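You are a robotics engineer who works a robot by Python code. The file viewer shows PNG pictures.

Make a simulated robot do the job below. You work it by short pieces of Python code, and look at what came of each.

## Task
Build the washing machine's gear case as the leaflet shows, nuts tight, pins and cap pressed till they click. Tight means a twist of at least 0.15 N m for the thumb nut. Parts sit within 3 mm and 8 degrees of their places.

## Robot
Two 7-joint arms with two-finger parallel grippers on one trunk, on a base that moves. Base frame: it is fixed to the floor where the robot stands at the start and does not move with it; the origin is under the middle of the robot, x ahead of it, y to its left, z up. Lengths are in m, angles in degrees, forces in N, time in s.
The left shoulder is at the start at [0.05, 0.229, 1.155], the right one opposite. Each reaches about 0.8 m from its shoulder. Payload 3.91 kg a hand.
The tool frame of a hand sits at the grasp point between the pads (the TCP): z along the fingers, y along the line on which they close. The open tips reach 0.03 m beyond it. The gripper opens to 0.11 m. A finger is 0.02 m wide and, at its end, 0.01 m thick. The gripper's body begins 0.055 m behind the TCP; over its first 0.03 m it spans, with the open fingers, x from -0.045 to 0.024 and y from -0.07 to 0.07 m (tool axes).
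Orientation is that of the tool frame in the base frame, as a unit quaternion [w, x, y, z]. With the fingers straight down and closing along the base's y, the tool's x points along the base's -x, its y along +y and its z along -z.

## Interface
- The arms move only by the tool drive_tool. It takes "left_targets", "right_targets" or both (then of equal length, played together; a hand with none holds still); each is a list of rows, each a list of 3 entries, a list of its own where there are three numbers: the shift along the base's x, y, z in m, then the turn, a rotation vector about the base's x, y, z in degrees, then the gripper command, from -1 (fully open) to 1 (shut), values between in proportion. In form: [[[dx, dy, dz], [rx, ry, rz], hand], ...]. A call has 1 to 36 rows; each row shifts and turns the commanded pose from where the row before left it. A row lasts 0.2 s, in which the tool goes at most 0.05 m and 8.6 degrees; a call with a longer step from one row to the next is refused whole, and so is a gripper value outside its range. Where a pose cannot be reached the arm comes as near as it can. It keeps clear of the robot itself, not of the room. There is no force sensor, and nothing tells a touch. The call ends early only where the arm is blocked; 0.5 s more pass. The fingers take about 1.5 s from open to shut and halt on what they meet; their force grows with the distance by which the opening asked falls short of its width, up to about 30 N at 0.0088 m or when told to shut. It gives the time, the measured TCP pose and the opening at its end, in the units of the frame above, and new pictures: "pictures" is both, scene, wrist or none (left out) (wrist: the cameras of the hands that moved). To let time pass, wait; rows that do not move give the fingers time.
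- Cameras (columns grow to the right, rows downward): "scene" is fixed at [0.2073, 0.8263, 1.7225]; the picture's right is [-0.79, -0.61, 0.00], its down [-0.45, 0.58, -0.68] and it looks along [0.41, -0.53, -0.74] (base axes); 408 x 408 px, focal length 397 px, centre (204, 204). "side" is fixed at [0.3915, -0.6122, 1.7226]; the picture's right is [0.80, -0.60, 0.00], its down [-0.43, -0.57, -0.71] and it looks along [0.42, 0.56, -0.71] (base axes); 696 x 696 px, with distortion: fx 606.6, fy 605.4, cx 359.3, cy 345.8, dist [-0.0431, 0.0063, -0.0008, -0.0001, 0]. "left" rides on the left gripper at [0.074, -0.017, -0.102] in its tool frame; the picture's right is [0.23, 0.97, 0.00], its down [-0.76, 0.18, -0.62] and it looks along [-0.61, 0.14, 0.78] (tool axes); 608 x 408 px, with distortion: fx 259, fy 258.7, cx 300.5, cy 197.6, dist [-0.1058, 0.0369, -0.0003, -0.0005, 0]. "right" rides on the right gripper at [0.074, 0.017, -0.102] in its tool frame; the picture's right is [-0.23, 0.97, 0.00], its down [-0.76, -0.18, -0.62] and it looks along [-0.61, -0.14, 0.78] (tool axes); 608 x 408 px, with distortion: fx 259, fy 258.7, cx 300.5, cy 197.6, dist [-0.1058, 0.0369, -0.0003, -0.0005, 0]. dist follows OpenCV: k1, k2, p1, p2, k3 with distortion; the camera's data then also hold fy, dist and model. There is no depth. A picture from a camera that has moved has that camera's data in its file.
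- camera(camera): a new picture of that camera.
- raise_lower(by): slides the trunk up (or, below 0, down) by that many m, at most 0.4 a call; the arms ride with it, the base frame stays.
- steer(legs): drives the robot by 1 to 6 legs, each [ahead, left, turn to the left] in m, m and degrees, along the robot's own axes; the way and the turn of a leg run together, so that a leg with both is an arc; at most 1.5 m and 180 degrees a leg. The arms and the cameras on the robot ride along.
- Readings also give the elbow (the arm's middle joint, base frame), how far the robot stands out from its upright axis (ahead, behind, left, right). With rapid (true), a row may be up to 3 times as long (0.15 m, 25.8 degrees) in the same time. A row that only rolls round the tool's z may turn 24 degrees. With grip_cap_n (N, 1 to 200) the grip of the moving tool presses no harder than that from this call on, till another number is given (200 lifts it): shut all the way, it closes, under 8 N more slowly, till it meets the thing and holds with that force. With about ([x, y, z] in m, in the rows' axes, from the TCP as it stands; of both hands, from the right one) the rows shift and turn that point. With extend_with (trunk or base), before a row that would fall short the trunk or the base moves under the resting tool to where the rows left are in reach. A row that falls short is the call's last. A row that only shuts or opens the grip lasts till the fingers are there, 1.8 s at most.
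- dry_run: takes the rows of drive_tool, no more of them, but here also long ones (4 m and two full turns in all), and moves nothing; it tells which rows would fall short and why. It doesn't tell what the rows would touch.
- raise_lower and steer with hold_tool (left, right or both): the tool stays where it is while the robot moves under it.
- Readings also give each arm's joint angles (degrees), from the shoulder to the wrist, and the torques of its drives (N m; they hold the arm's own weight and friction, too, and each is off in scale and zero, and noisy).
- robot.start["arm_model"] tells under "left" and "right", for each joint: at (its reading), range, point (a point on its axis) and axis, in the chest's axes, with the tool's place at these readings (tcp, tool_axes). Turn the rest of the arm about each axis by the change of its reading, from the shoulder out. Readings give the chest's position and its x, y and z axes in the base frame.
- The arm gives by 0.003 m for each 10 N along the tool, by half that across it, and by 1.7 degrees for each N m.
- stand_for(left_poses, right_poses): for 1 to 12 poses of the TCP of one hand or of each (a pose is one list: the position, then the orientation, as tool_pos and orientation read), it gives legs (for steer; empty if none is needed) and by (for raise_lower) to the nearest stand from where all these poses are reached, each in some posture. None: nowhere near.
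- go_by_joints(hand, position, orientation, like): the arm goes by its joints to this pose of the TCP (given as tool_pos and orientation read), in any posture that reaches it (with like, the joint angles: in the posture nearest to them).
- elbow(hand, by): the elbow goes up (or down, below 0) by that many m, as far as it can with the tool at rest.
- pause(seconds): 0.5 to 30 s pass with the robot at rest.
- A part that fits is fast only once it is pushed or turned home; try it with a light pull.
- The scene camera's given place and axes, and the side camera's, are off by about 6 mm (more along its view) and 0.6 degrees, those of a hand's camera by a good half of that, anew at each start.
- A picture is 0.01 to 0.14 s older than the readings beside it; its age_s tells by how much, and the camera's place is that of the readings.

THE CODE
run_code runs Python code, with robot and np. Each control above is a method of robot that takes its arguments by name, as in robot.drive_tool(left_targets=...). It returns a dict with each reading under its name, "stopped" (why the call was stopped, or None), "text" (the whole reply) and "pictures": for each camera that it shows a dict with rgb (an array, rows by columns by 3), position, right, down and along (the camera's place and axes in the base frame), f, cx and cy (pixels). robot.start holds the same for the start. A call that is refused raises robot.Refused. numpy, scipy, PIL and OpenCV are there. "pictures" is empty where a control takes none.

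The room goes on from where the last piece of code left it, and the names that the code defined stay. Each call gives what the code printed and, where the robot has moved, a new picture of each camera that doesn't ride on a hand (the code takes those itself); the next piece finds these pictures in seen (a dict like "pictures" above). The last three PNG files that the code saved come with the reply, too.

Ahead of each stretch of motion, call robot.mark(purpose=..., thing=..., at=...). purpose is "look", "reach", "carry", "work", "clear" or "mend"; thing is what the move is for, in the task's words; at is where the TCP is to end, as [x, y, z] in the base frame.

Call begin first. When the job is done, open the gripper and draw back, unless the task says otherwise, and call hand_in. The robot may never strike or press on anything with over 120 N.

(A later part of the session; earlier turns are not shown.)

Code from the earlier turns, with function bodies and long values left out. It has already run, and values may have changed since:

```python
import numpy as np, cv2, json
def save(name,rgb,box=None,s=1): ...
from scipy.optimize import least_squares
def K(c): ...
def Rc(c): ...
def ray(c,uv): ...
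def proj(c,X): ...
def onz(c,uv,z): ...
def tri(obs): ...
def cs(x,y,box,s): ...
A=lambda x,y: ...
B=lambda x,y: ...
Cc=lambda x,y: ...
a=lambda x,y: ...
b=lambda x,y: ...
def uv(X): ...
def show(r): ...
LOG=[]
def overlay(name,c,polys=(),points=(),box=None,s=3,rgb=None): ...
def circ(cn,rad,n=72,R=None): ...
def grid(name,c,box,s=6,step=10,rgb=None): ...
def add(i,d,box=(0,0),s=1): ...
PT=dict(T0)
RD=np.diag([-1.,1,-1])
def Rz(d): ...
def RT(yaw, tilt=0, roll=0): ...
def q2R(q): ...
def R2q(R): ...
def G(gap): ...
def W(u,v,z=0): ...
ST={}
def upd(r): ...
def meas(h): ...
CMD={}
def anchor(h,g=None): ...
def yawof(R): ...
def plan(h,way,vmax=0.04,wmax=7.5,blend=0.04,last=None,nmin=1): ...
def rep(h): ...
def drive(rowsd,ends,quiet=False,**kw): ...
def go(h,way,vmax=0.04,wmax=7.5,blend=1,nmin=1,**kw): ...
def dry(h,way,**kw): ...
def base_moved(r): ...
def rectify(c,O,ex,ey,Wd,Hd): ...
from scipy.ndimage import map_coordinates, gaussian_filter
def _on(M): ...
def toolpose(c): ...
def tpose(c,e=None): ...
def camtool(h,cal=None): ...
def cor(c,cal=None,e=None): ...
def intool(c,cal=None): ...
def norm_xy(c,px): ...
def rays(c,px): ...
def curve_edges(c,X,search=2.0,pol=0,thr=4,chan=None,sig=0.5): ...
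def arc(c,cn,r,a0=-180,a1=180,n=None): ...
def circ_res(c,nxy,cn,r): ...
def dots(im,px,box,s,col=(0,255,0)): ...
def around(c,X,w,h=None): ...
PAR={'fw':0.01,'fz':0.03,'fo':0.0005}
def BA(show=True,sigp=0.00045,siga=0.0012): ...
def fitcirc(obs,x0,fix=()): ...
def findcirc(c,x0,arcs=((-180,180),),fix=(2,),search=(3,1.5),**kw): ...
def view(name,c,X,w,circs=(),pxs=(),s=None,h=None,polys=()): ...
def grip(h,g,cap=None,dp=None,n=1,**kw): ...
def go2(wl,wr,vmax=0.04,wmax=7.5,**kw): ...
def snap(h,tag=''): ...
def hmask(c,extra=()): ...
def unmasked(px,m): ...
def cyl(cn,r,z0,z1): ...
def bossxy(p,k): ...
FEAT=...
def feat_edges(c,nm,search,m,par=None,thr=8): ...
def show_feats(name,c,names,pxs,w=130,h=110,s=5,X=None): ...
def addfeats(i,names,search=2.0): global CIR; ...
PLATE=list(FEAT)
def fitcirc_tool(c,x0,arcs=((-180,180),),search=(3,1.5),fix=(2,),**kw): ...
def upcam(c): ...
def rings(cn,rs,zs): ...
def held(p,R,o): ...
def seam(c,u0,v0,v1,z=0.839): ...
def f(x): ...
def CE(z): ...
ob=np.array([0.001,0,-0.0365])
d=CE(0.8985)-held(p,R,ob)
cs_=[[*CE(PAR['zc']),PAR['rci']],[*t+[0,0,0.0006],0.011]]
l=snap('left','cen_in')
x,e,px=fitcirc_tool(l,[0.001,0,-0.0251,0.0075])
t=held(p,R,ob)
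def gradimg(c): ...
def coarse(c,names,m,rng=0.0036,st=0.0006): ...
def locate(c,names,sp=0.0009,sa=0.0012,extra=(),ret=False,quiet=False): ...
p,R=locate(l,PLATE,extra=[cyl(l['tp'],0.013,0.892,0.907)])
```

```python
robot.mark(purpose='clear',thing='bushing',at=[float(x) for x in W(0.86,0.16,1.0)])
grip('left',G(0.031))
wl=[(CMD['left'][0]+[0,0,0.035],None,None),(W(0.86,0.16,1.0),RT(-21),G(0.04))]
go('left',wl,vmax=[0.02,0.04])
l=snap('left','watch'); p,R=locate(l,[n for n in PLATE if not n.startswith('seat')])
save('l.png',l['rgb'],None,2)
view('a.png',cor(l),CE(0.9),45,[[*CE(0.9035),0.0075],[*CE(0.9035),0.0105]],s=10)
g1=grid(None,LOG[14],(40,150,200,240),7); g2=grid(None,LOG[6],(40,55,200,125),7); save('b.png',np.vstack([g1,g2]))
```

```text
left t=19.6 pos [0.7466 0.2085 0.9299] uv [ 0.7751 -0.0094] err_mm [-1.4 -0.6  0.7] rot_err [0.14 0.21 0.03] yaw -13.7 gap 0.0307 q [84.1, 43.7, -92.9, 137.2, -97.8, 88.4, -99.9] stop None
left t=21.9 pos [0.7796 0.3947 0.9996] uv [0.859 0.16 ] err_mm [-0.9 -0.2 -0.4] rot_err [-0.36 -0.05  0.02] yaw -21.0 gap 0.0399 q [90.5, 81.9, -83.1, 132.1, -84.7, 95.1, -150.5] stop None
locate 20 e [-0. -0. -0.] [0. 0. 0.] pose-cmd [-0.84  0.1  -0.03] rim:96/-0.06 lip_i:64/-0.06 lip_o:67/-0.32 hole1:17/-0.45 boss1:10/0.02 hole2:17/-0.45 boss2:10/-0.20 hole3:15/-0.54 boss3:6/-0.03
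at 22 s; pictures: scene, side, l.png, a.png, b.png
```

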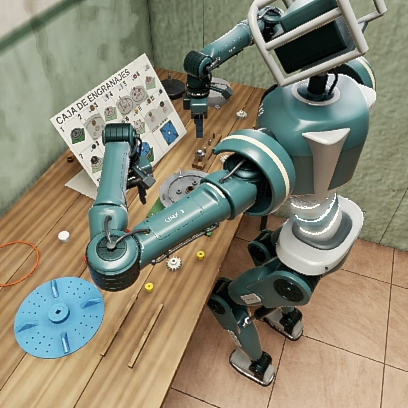

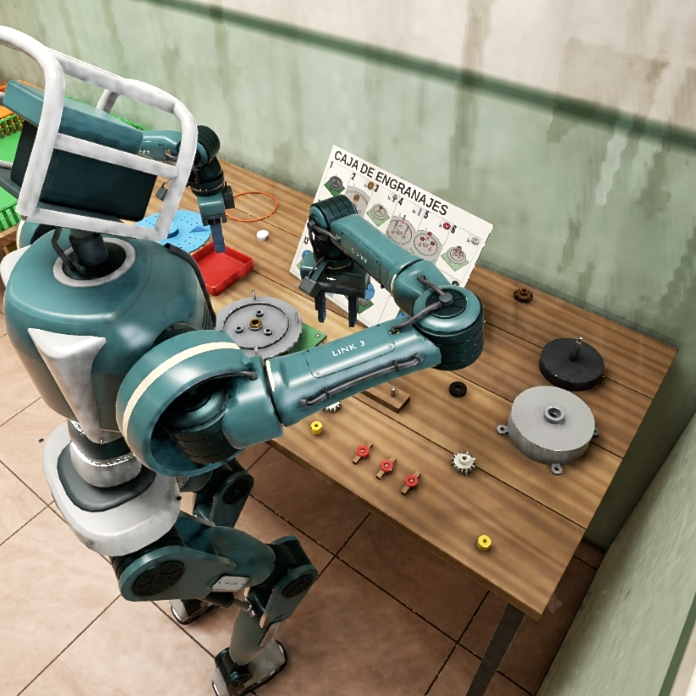

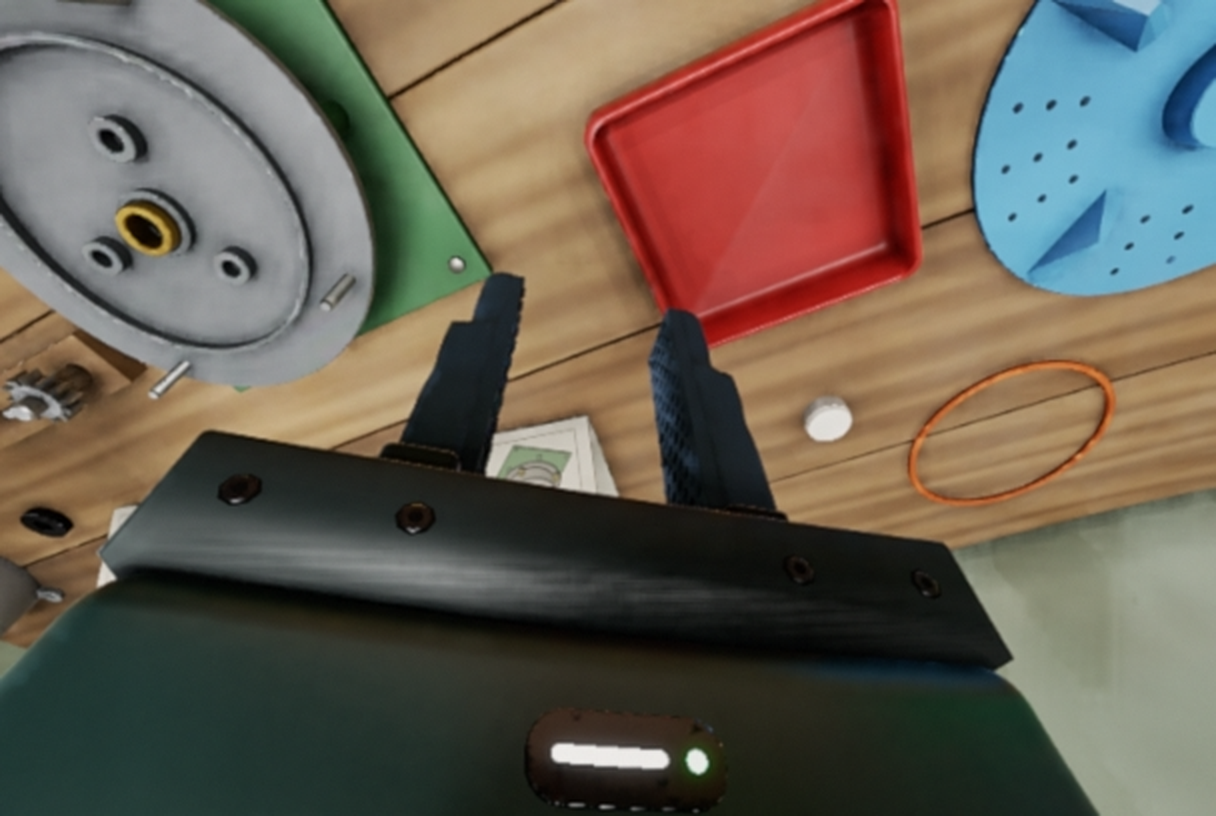

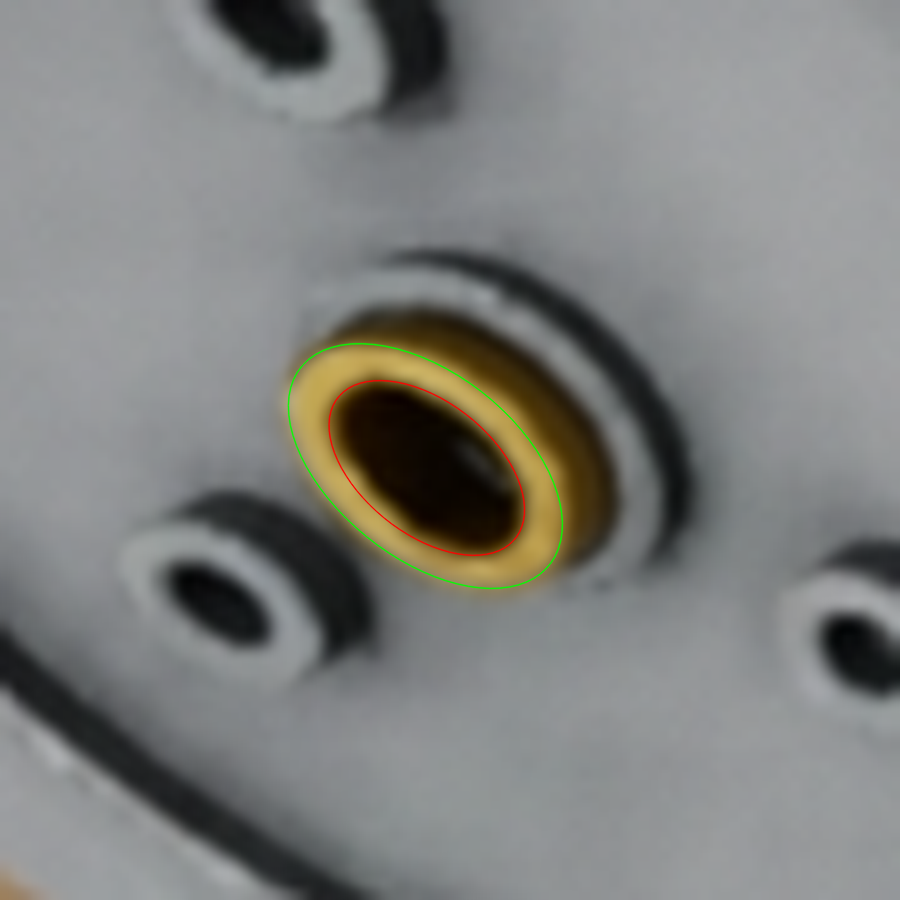

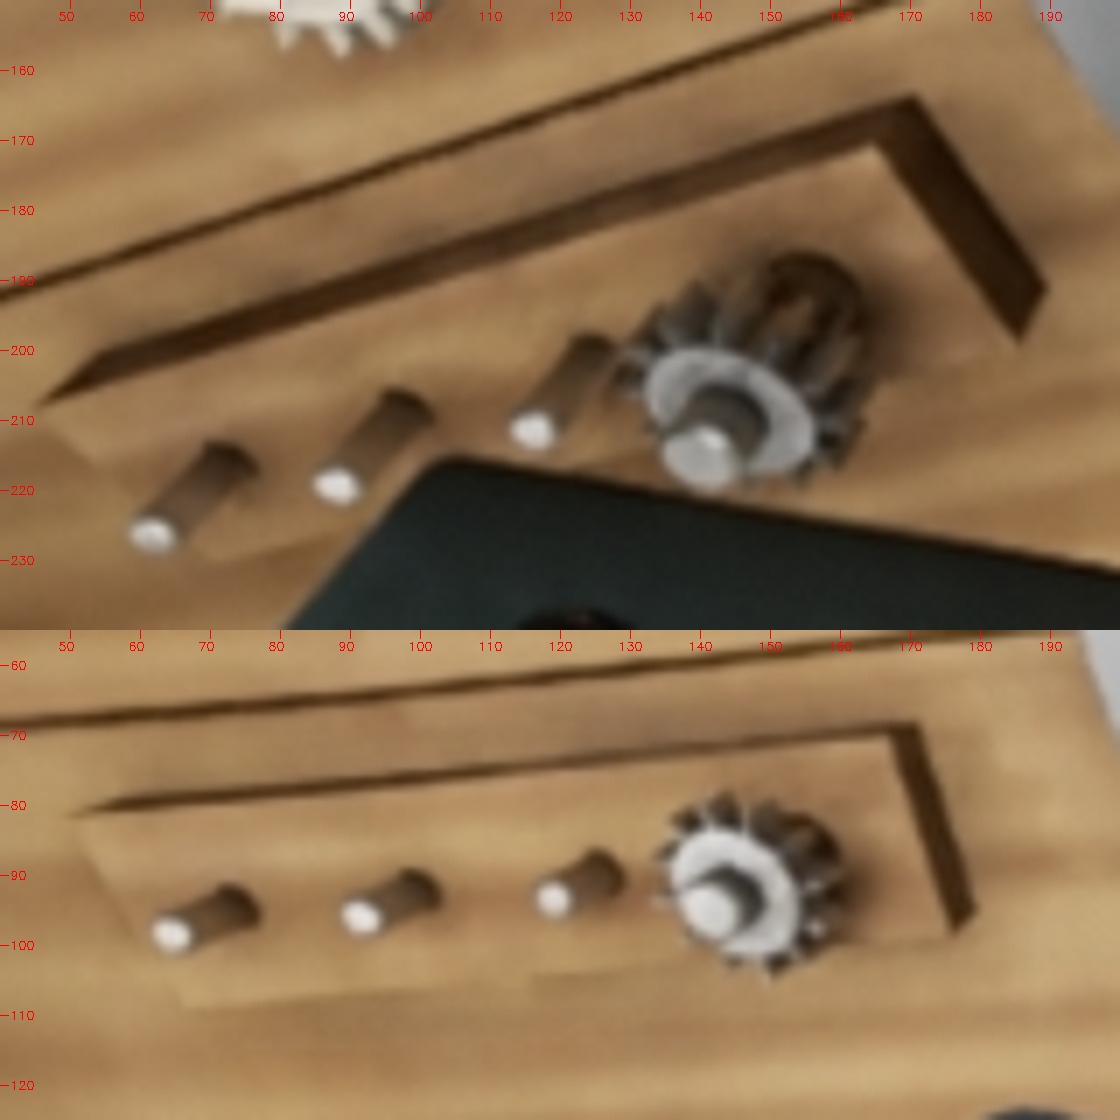

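```python
_ls=least_squares
def least_squares(f,x0,**kw):
    x0=np.array(x0,float); off=np.full(len(x0),0.01)-x0
    s=_ls(lambda y:f(y-off),x0+off,**kw); s.x=s.x-off; return s
p,R=locate(LOG[20],[n for n in PLATE if not n.startswith('seat')])
def multi(pics,x0,arcs=((-180,180),),fix=(),search=(2.5,1.5),**kw):
    x=np.array(x0,float)
    for sr in search:
        obs=[]
        for i in pics:
            c=cor(LOG[i]); px=unmasked(np.vstack([curve_edges(c,arc(c,x[:3],x[3],a0,a1),sr,**kw) for a0,a1 in arcs]),hmask(LOG[i]))
            if len(px)>3: obs.append((c,px))
        x,e=fitcirc(obs,x,fix)
    return x,e,obs
def views(name,obs,X,w,circs,s=None,polys=()):
    ims=[view(None,c,X,w,circs,[px],s=s or int(1300/len(obs)/2/w),polys=polys) for c,px in obs]
    h=min(i.shape[0] for i in ims); im=np.hstack([i[:h] for i in ims])
    if name: save(name,im)
    return im
SUN=PT['sun'].copy()
xs,e,obs=multi([15,14,6],[*SUN,0.0055],search=(1.5,1.2),pol=1); print('stub',xs,e)
xg,e,obs2=multi([15,14,6],[*SUN[:2],0.886,0.0118],search=(2,1.2),pol=1); print('gear top',xg,e)
views('a.png',obs2,xg[:3],26,[xs,xg,[*xg[:2],xg[2]-0.012,0.017],[*xg[:2],0.852,0.008]])
print('holder corner top',tri([(cor(LOG[14]),(164.9,170.7)),(cor(LOG[6]),(167.0,70.7)),(cor(LOG[15]),(332.3,76.7))]))
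print('holder corner bottom',tri([(cor(LOG[14]),(170.5,163.5)),(cor(LOG[6]),(170.9,68.2)),(cor(LOG[15]),(331.3,72.6))]))
rr=snap('right','sun_hover2'); save('r.png',rr['rgb'],None,2)
```

```text
locate 20 e [-0.1  0.6  0.2] [-0.07  0.08  0.05] pose-cmd [-0.95  0.74  0.14] rim:96/0.08 lip_i:64/0.06 lip_o:67/-0.07 hole1:17/-0.41 boss1:10/0.04 hole2:17/-0.50 boss2:10/-0.07 hole3:15/-0.55 boss3:6/-0.06
stub [0.8376 0.0531 0.895  0.0048] 0.18211829867628512
gear top [0.8376 0.0532 0.8849 0.012 ] 0.21553537056620467
holder corner top (array([0.812 , 0.0712, 0.8537]), [array([ 0.3, -0.1]), array([-0.3, -0.2]), array([-0. ,  0.3])])
holder corner bottom (array([0.8116, 0.0715, 0.8398]), [array([-0.1, -0.1]), array([-0.1, -0.3]), array([-0.1,  0.5])])
at 22 s; pictures: a.png, r.png
```

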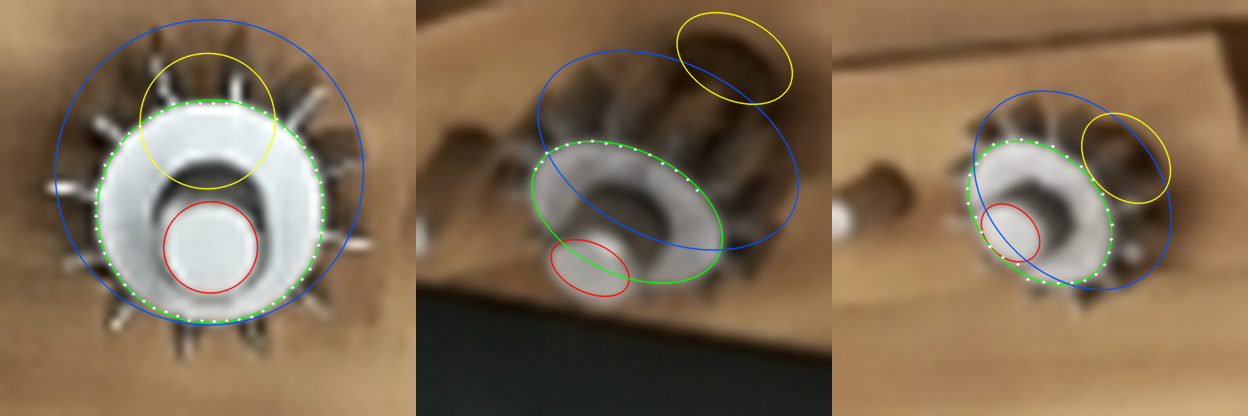

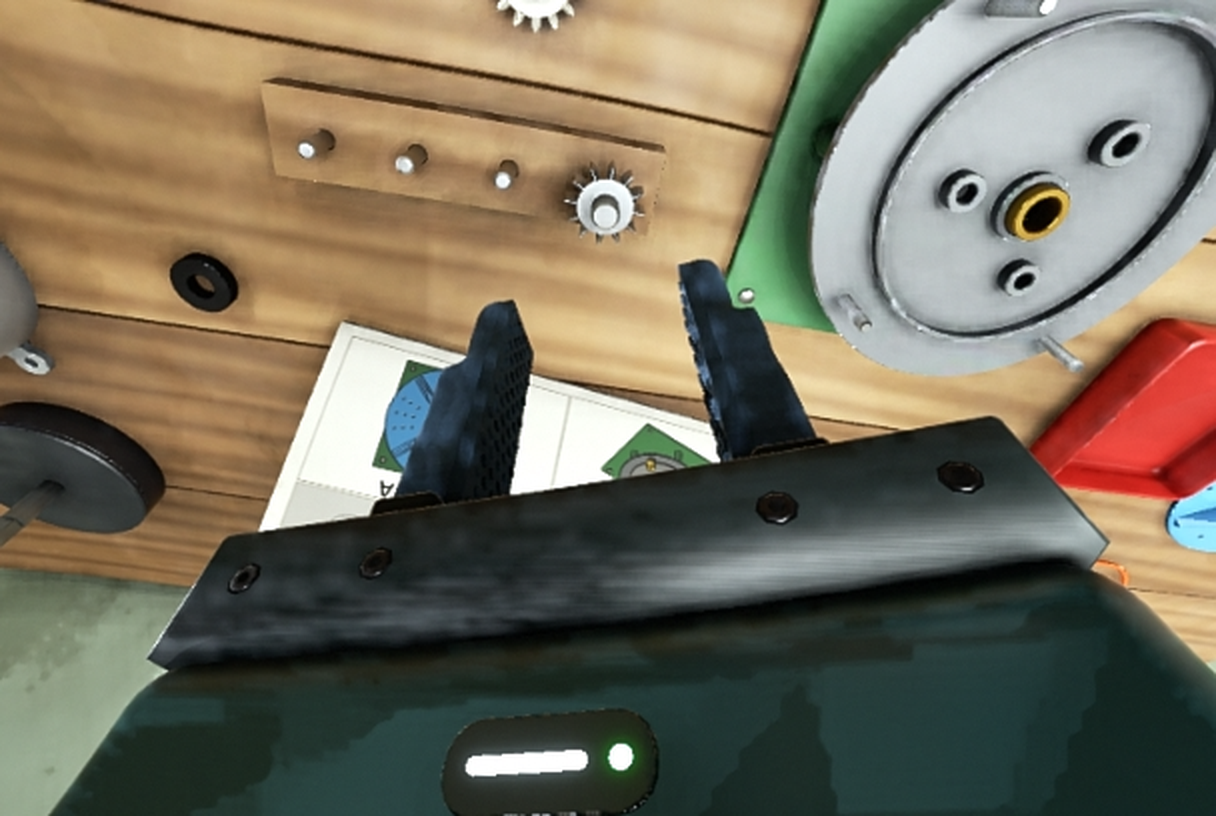

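```python
OFF={'left':np.array([-0.0003,0.0005,-0.0004]),'right':np.array([0.0022,0.0,0.0011])}
def to(h,X): return np.array(X,float)-OFF[h]
def mk(p,t,X): robot.mark(purpose=p,thing=t,at=[round(float(x),4) for x in X])
SUN=np.array([0.8376,0.0532,0.895]); X=[*SUN[:2],0.9165]
mk('reach','sun gear',X)
go('right',[(to('right',[*SUN[:2],0.935]),None,G(0.03)),(to('right',X),None,None)],vmax=[0.03,0.01])
rr=snap('right','sun_at'); c=cor(rr)
xs,e,px=findcirc(c,[*SUN,0.0048],search=(4,2,1.3),pol=1); print(xs,e)
xg,e,px2=findcirc(c,[*xs[:2],0.8849,0.012],arcs=[(-70,70)],fix=(2,3),search=(2,1.3),pol=1); print(xg,e)
p,R=tpose(rr); print('in tool',RD@R.T@(xs[:3]-p)*1000)
view('a.png',c,SUN,50,[xs,xg],[px,px2]);
```

```text
right t=23.7 pos [0.8361 0.0535 0.9166] uv [ 0.8175 -0.1833] err_mm [0.7 0.3 1.2] rot_err [-0.15  0.07 -0.01] yaw 40.0 gap 0.0302 q [91.4, 21.0, -100.7, 109.1, -92.1, 80.1, -131.8] stop None
[0.8374 0.0533 0.895  0.005 ] 0.40321473124032486
[0.8369 0.053  0.8849 0.012 ] 0.20298652683369883
in tool [  0.5714  -0.4833 -20.6308]
at 24 s; pictures: scene, side, a.png
```

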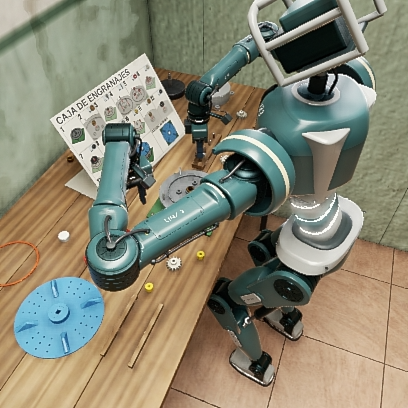

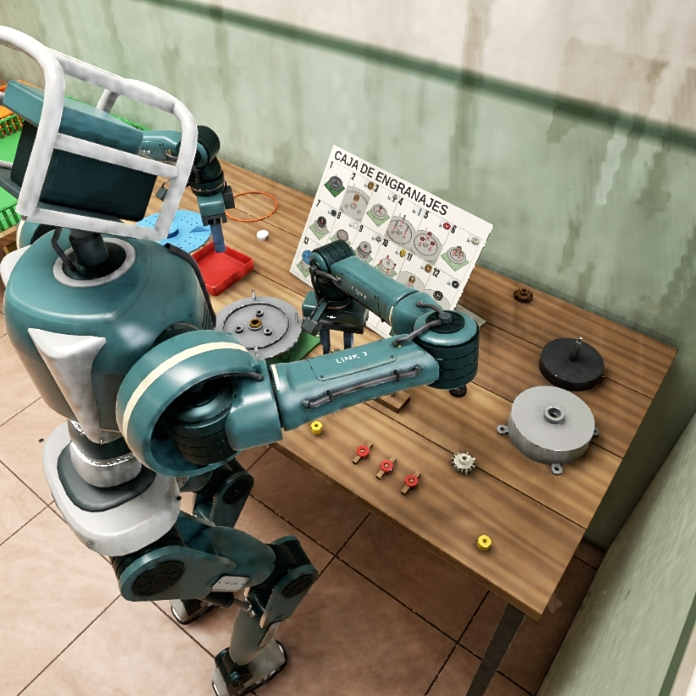

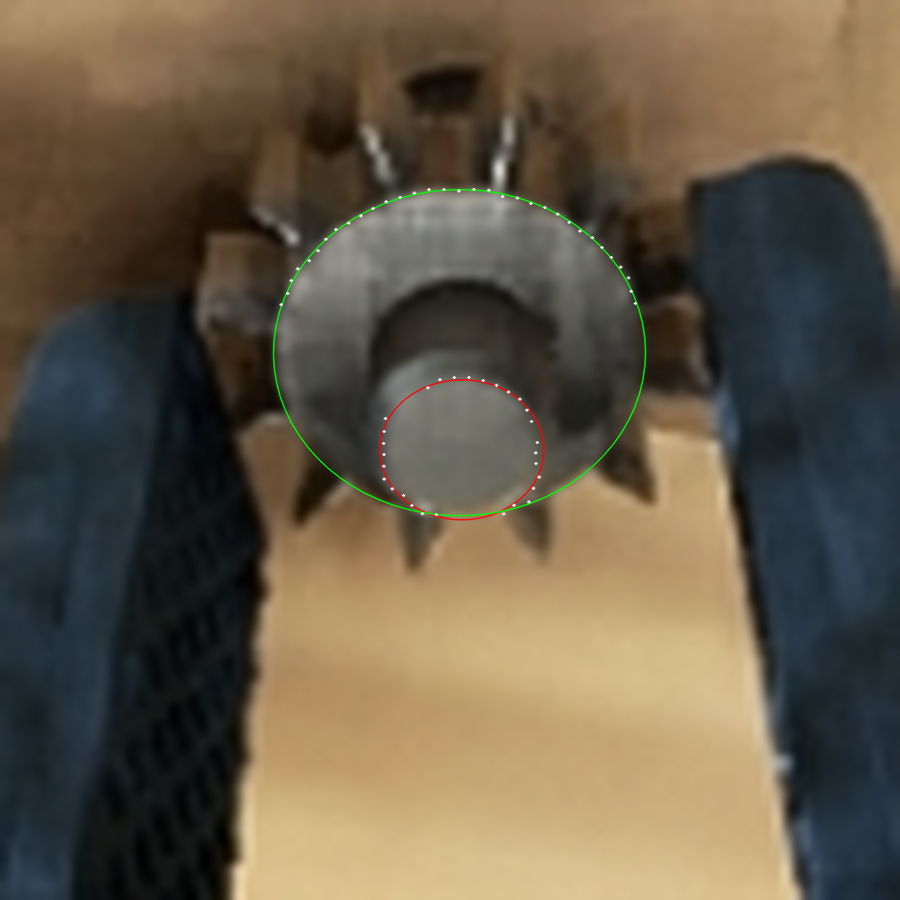

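```python
grip('right',1,cap=28)
r1=snap('right','sun_grip')
mk('carry','sun gear',CE(0.95))
p0=CMD['right'][0]
go('right',[(p0+[0,0,0.022],None,None),(p0+[0,0,0.075],None,None),(to('right',0.5*(SUN+CE(0))*[1,1,0]+[0,0,1.012]),None,None),(to('right',CE(1.0)),None,None)],vmax=[0.012,0.035,0.04,0.035])
rr=snap('right','sun_over'); l=snap('left','sun_over')
NOSEAT=[n for n in PLATE if not n.startswith('seat')]
p,R=locate(rr,NOSEAT,extra=[cyl(rr['tp'],0.019,0.95,0.972)])
save('a.png',np.hstack([view(None,upcam(r1),[0,0,-0.035],45,s=7),view(None,upcam(rr),[0,0,-0.035],45,s=7)]))
save('l.png',l['rgb'],(0,0,304,260),4)
```

```text
right t=24.5 pos [0.8362 0.0534 0.9167] uv [ 0.8176 -0.1834] err_mm [0.8 0.2 1.3] rot_err [-0.15  0.07 -0.01] yaw 40.0 gap 0.0107 q [91.4, 21.0, -100.7, 109.2, -92.1, 80.1, -131.8] stop None
right t=26.9 pos [0.7495 0.2114 0.9997] uv [ 0.7787 -0.0075] err_mm [2.3 1.5 0.8] rot_err [-0.15  0.07 -0.12] yaw 39.9 gap 0.0107 q [100.7, -8.6, -91.4, 97.2, -79.8, 85.9, -114.6] stop None
locate 24 e [ 0.1  0.8 -0.5] [-0.01 -0.02  0.  ] pose-cmd [ 2.5   2.09 -0.12] rim:177/0.07 lip_i:47/-0.03 lip_o:79/-0.01 hole1:22/0.26 boss1:13/0.05 hole3:22/0.15 boss3:12/0.04
at 27 s; pictures: scene, side, a.png, l.png
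```

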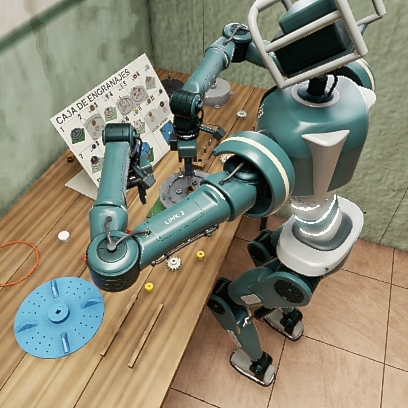

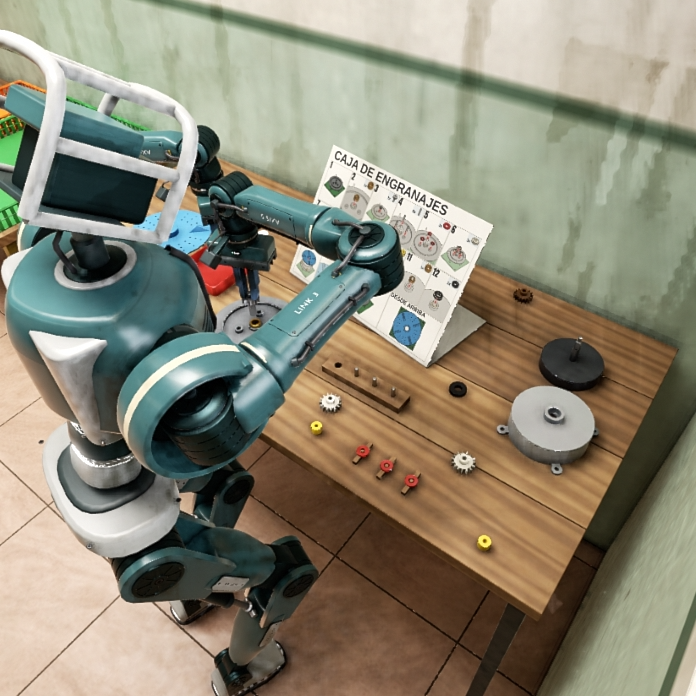

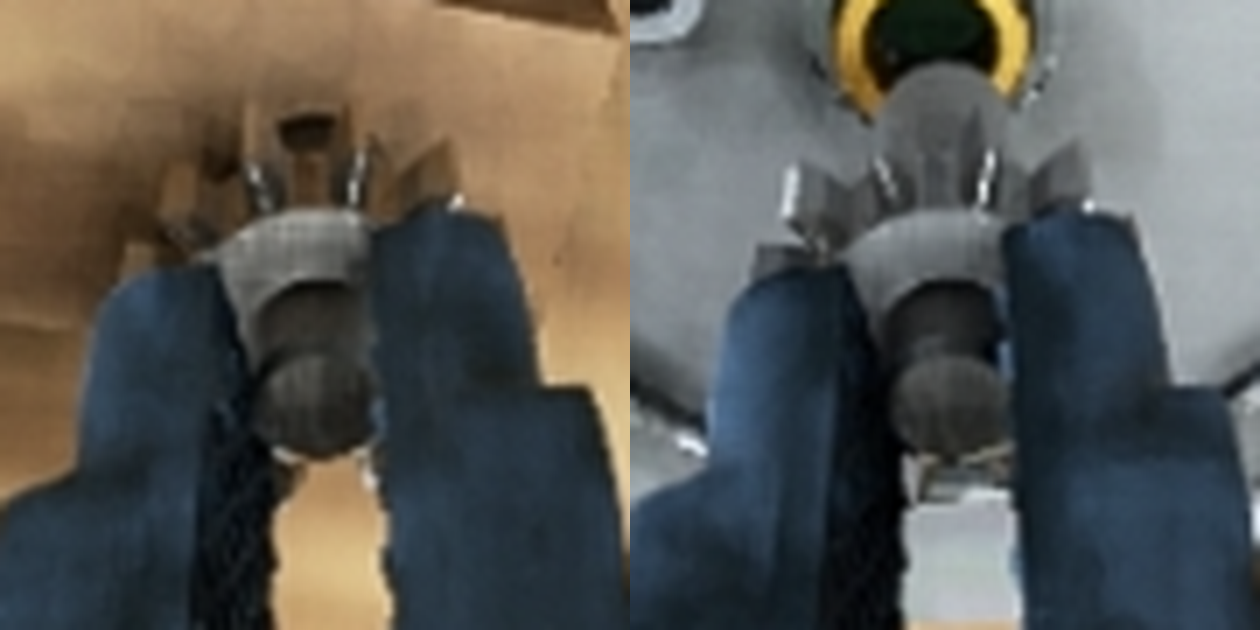

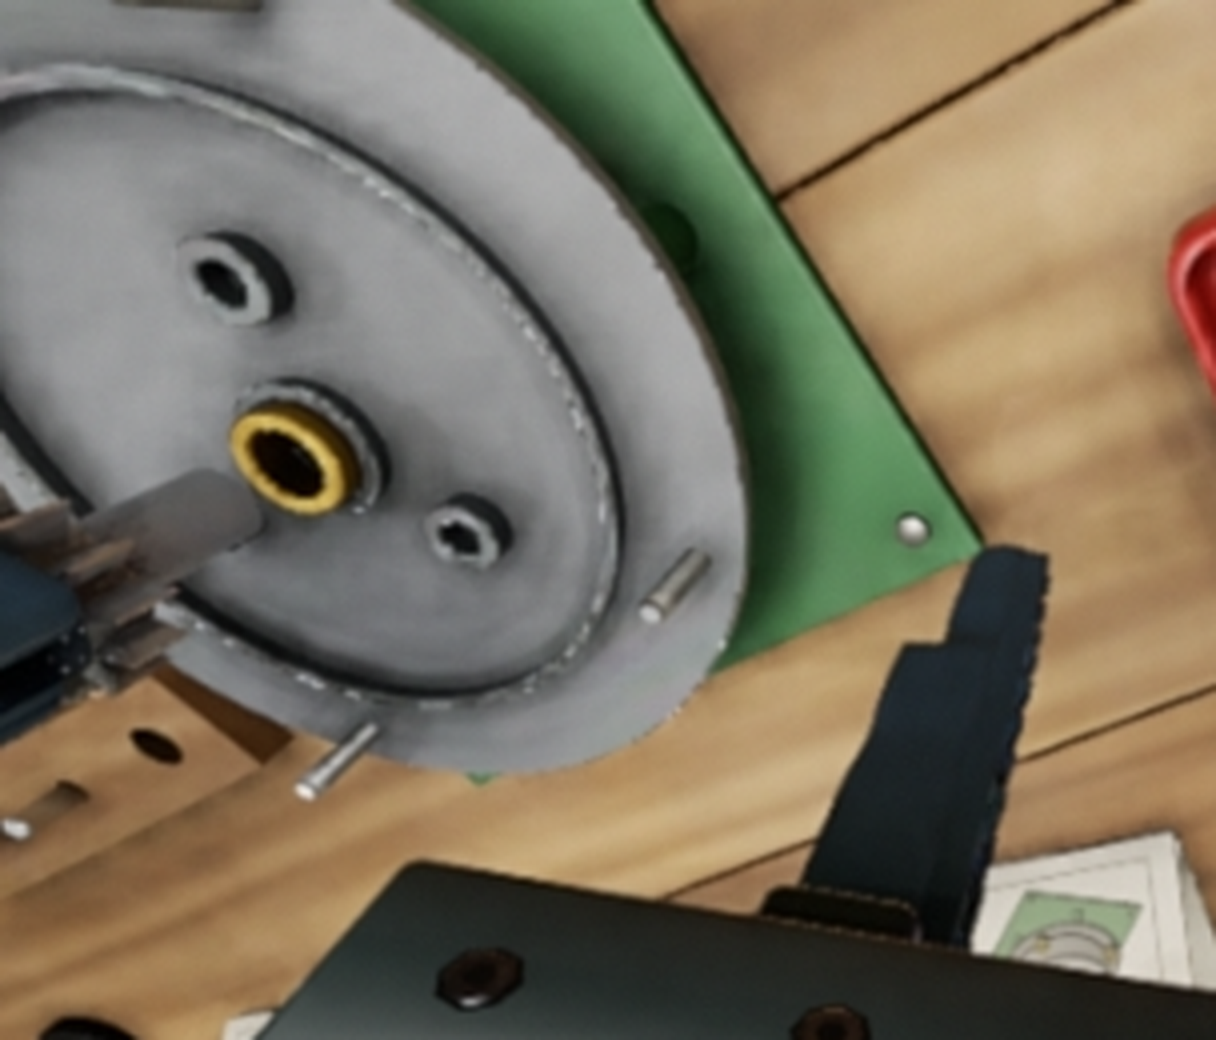

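```python
locate(l,NOSEAT,extra=[cyl(p,0.02,0.92,0.972)],quiet=True)
def multi(pics,x0,arcs=((-180,180),),fix=(),search=(2.5,1.5),mask=True,**kw):
    x=np.array(x0,float)
    for sr in search:
        obs=[]
        for i in pics:
            c=cor(LOG[i]); px=np.vstack([curve_edges(c,arc(c,x[:3],x[3],a0,a1),sr,**kw) for a0,a1 in arcs])
            if mask: px=unmasked(px,hmask(LOG[i]))
            if len(px)>3: obs.append((c,px))
        x,e=fitcirc(obs,x,fix)
    return x,e,obs
xb,e,obs=multi([rr['i'],l['i'],20,21],[*CE(0.904),0.0075],search=(1.5,1.2),pol=-1); print('bushing bore',xb,(xb[:3]-CE(0.904))*1000,e)
x0=[*held(p,R,[0.0006,0,-0.075]),0.007]
xs,e,obs=multi([rr['i'],l['i']],x0,arcs=[(-80,80)],search=(4,2,1.3),thr=3); print('shaft end',xs,e,RD@R.T@(xs[:3]-p)*1000)
views('a.png',obs,xs[:3],35,[xs,xb]);
```

```text
locate 25 e [0.  1.  0.3] [-0.06  0.07  0.06] pose-cmd [-0.94  1.1   0.61] 
bushing bore [0.7495 0.2098 0.9033 0.0075] [ 0.1114 -0.0411 -0.6876] 0.31819127466979175
shaft end [0.7506 0.2119 0.9208 0.0069] 0.16230322869236183 [  0.8359  -0.4732 -77.9525]
at 27 s; pictures: a.png
```

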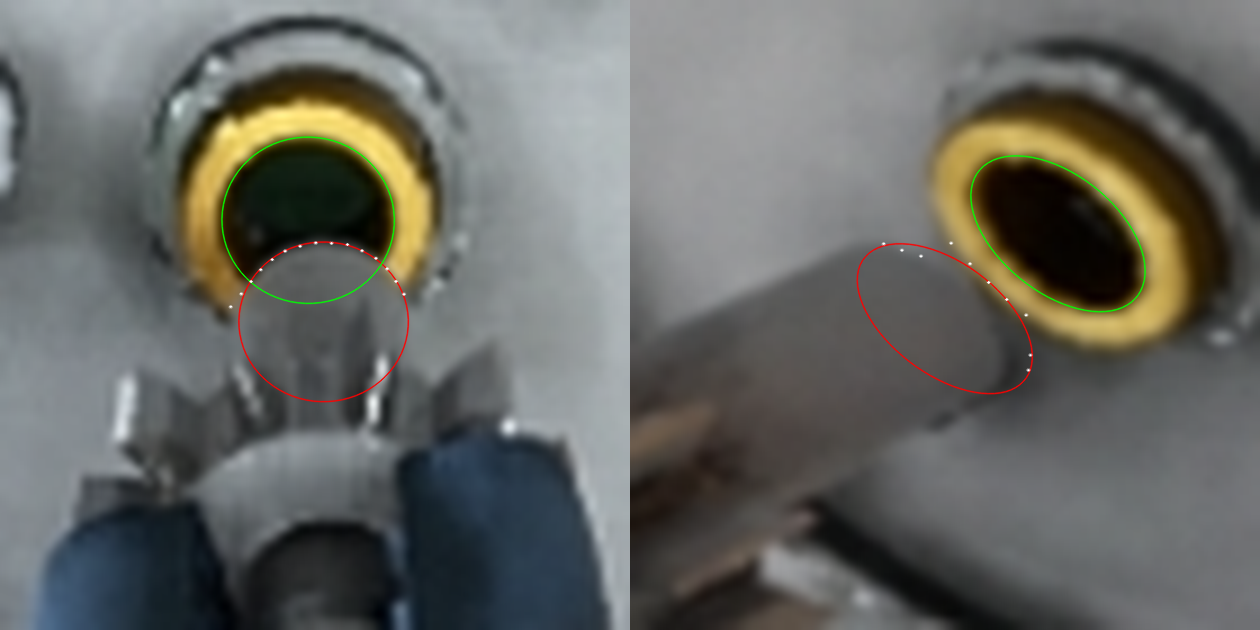

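```python
x0=[*held(p,R,[0.0001,-0.0005,-0.0758]),0.0068]
xs,e,obs=multi([rr['i'],l['i']],x0,arcs=[(-88,88)],search=(1.3,1.2),thr=2); osun=RD@R.T@(xs[:3]-p); print('shaft end',xs,e,osun*1000)
def sides(c,a_,b_,r):
    a_,b_=np.array(a_),np.array(b_); n=np.cross(b_-a_,c['position']-a_); n/=np.linalg.norm(n)
    return [np.linspace(a_+s*r*n,b_+s*r*n,12) for s in(-1,1)]
top=held(p,R,[0.0004,-0.0002,-0.042])
save('a.png',np.hstack([view(None,c,xs[:3],35,[xs,xb],[px],s=9,polys=sides(c,xs[:3],top,0.007)) for c,px in obs]))
```

```text
shaft end [0.7498 0.2114 0.9231 0.0068] 0.1857023285277019 [ -0.1255  -0.2651 -75.6709]
at 27 s; pictures: a.png
```

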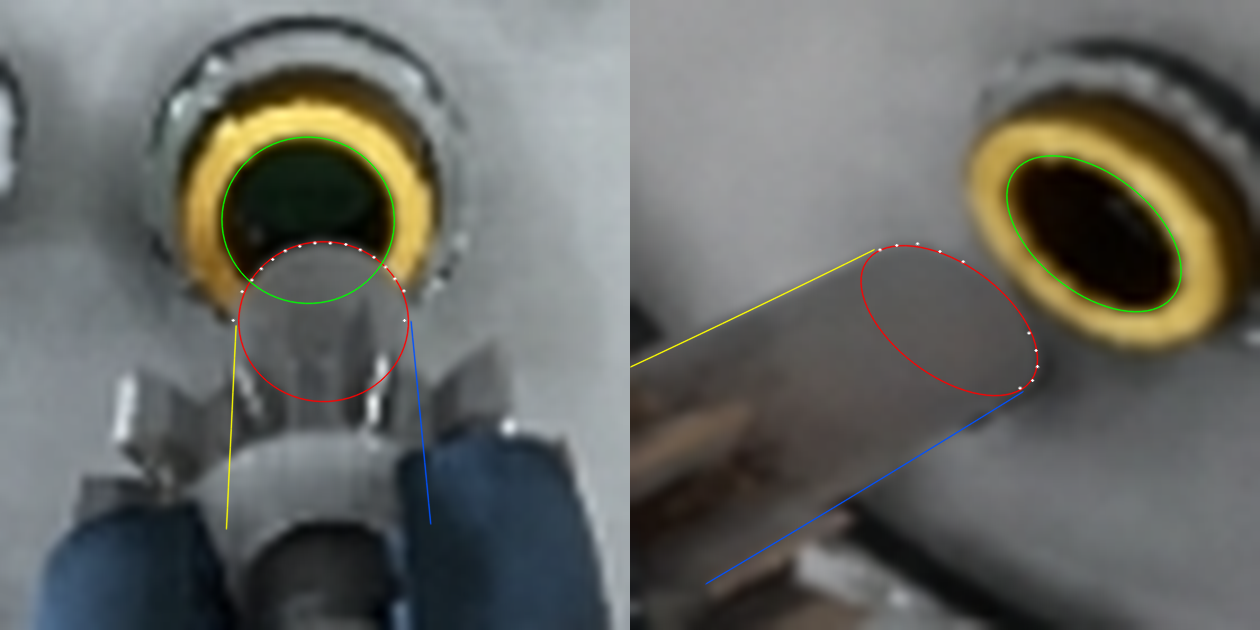

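```python
def servo(h,c,o,tgt,names,extra=None,vmax=0.012,tag='',z=True,R1=None,g=None):
    """move so that held point o comes to tgt, judged from located picture c; take and locate a new picture"""
    p,R=tpose(c); d=np.array(tgt)-held(p,R,o)
    if not z: d[2]=0
    go(h,[(CMD[h][0]+d,R1,g)],vmax=vmax,quiet=True)
    c=snap(h,tag); p,R=locate(c,names,extra=extra(c) if extra else (),quiet=True)
    OFF[h]=p-c['cp']; print('  off mm',((held(p,R,o)-tgt)*1000).round(2),'gap',ST[h+'_finger_gap'],'t',ST['time_s']); return c
exs=lambda c:[cyl(c['tp'],0.019,c['tp'][2]-0.045,c['tp'][2]-0.028),cyl(c['tp'],0.008,c['tp'][2]-0.077,c['tp'][2]-0.04)]
BORE=np.array([0.74945,0.20983,0.9035])
rr=servo('right',rr,osun,BORE+[0,0,0.003],NOSEAT,exs)
p,R=tpose(rr); t=held(p,R,osun); l=snap('left'); l['T']=LOG[25]['T']; l['e']=LOG[25]['e']
save('a.png',np.hstack([view(None,c,t,35,[[*t,0.0068],xb],s=9) for c in(cor(rr),cor(l))]))
```

```text
locate 26 e [ 0.1 -0.2 -0.3] [-0.   -0.03 -0.01] pose-cmd [2.14 1.39 0.52] 
  off mm [-0.44 -0.62  0.64] gap 0.0107 t 27.8
at 28 s; pictures: scene, side, a.png
```

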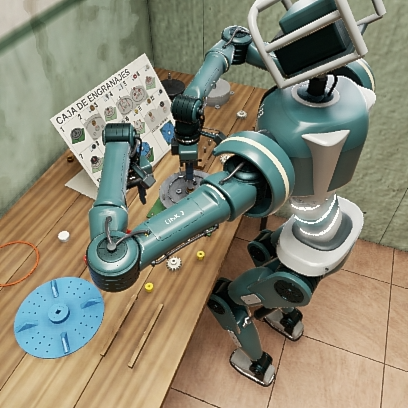

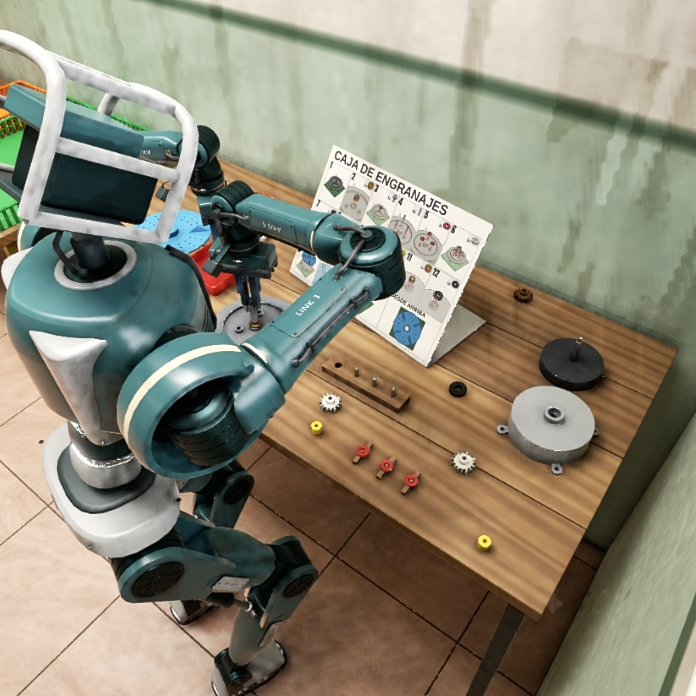

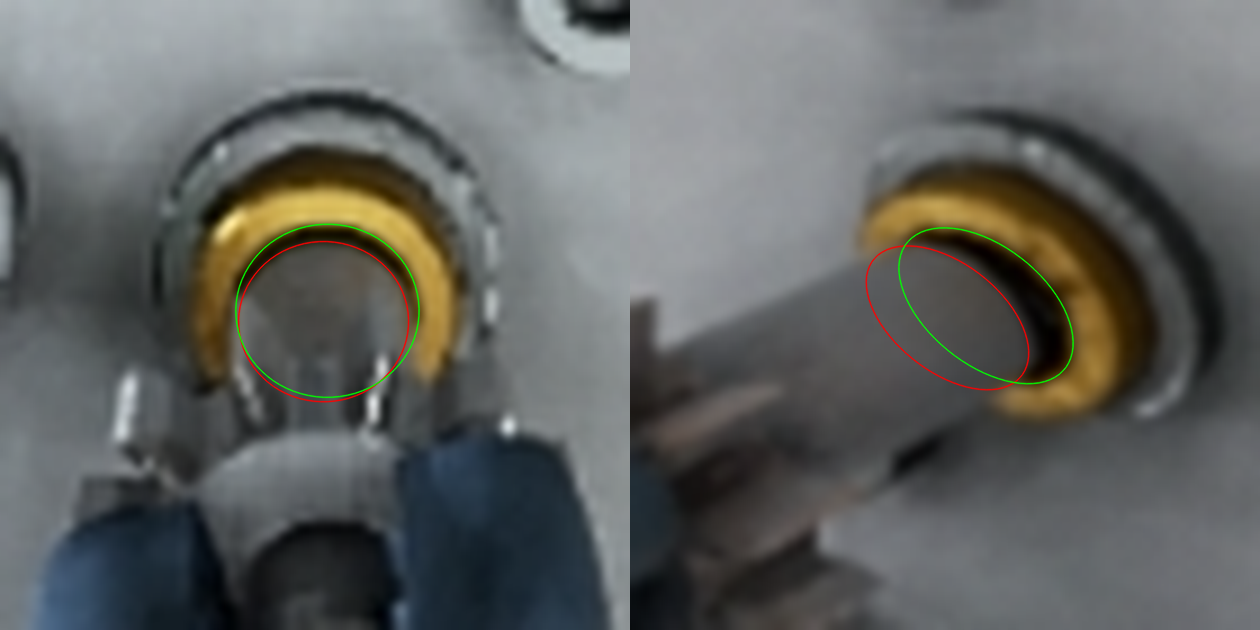

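```python
def insert(h,c,o,tgt,depth,v=0.005,first=0.0012,extra_xy=(0,0),**kw):
    """centre held point o over tgt (small first row), then go straight down till it is at z=tgt z - depth"""
    p,R=tpose(c); d=np.array(tgt)-held(p,R,o); p0=CMD[h][0]
    a_=p0+[d[0],d[1],-first]; b_=p0+[d[0]+extra_xy[0],d[1]+extra_xy[1],d[2]-depth]
    rows=[[[float(x) for x in a_-p0],[0,0,0],CMD[h][2]]]; CMD[h][0]=a_
    r2,e=plan(h,[(b_,None,None)],vmax=v); CMD[h][0]=p0
    return drive({h:rows+r2},{h:e},**kw)
insert('right',rr,osun,BORE,0.029,v=0.005,extra_xy=(0.0003,0.0003))
rr=snap('right','sun_in'); p,R=locate(rr,NOSEAT,extra=exs(rr),quiet=True); t=held(p,R,osun); print((t-BORE)*1000,ST['right_joint torques'])
l=snap('left'); l['T']=LOG[25]['T']; l['e']=LOG[25]['e']
g=held(p,R,[0.0003,0,-0.0307])
save('a.png',np.hstack([view(None,c,g-[0,0,0.01],40,[[*g,0.012],[*g-[0,0,0.012],0.017],[*BORE,0.0105]],s=8) for c in(cor(rr),cor(l))]))
```

```text
right t=30.1 pos [0.7484 0.2091 0.9497] uv [ 0.777  -0.0094] err_mm [ 0.8 -0.1  0. ] rot_err [-0.04  0.11 -0.01] yaw 40.0 gap 0.0107 q [96.4, -8.9, -96.8, 98.2, -84.7, 81.6, -113.6] stop None
locate 28 e [ 0.4  0.6 -0.1] [-0.1  -0.02 -0.03] pose-cmd [1.24 1.04 0.59] 
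[ -0.5492  -0.1678 -28.9298] [11.36, 0.46, 6.7, -0.33, -0.07, -0.09, 0.0]
at 30 s; pictures: scene, side, a.png
```

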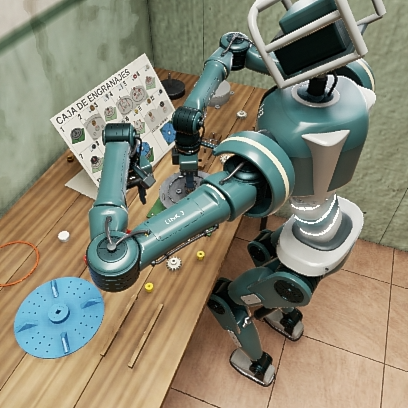

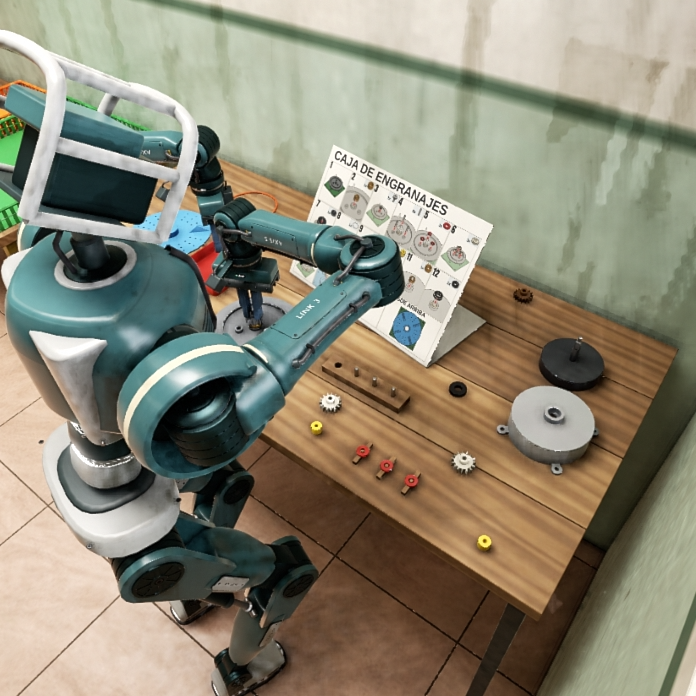

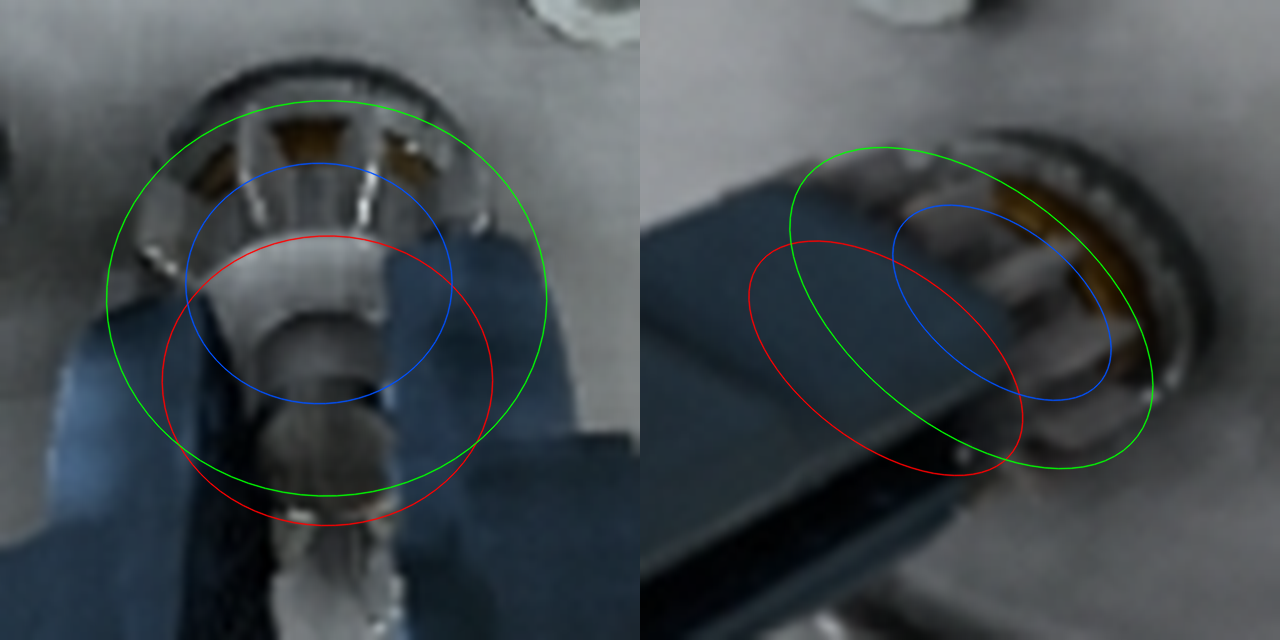

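```python
go('right',[(CMD['right'][0]+[0.0002,0,-0.0038],None,None)],vmax=0.003)
OFF['right']=np.array([0.0012,0.0003,0.0006])
P1=PT['pin1'].copy(); print(P1)
mk('reach','pin',[*P1[:2],0.8935])
grip('right',G(0.024))
p0=CMD['right'][0]
go('right',[(p0+[0,0,0.03],None,None),(to('right',[*(0.3*p0[:2]+0.7*P1[:2]),0.975]),RT(30),None),(to('right',[*P1[:2],0.94]),RT(25),G(0.026))],vmax=[0.02,0.04,0.035])
rr=snap('right','pin1_pre'); l=snap('left','sun_done'); l['T']=LOG[25]['T']; l['e']=LOG[25]['e']
save('r.png',rr['rgb'],None,2)
g=BORE+[0,0,0.012]
view('a.png',cor(l),g,50,[[*g,0.012],[*g+[0,0,0.01],0.005]],s=8);
```

```text
right t=30.9 pos [0.7486 0.2107 0.947 ] uv [ 0.7776 -0.0079] err_mm [0.8 1.5 1.1] rot_err [-0.04  0.11 -0.01] yaw 40.0 gap 0.0107 q [96.0, -9.0, -97.2, 98.1, -85.1, 81.3, -113.6] stop None
[0.85   0.0102 0.8745]
right t=31.5 pos [0.7486 0.2108 0.947 ] uv [ 0.7777 -0.0078] err_mm [0.8 1.6 1.1] rot_err [-0.04  0.11 -0.01] yaw 40.0 gap 0.0238 q [96.0, -9.0, -97.2, 98.1, -85.1, 81.3, -113.7] stop None
right t=34.1 pos [0.8496 0.0082 0.9402] uv [ 0.8178 -0.2306] err_mm [ 0.8 -1.7  0.8] rot_err [-0.06 -0.25  0.07] yaw 25.1 gap 0.0262 q [95.0, 29.2, -100.6, 112.2, -89.2, 80.8, -122.7] stop None
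at 34 s; pictures: scene, side, r.png, a.png
```

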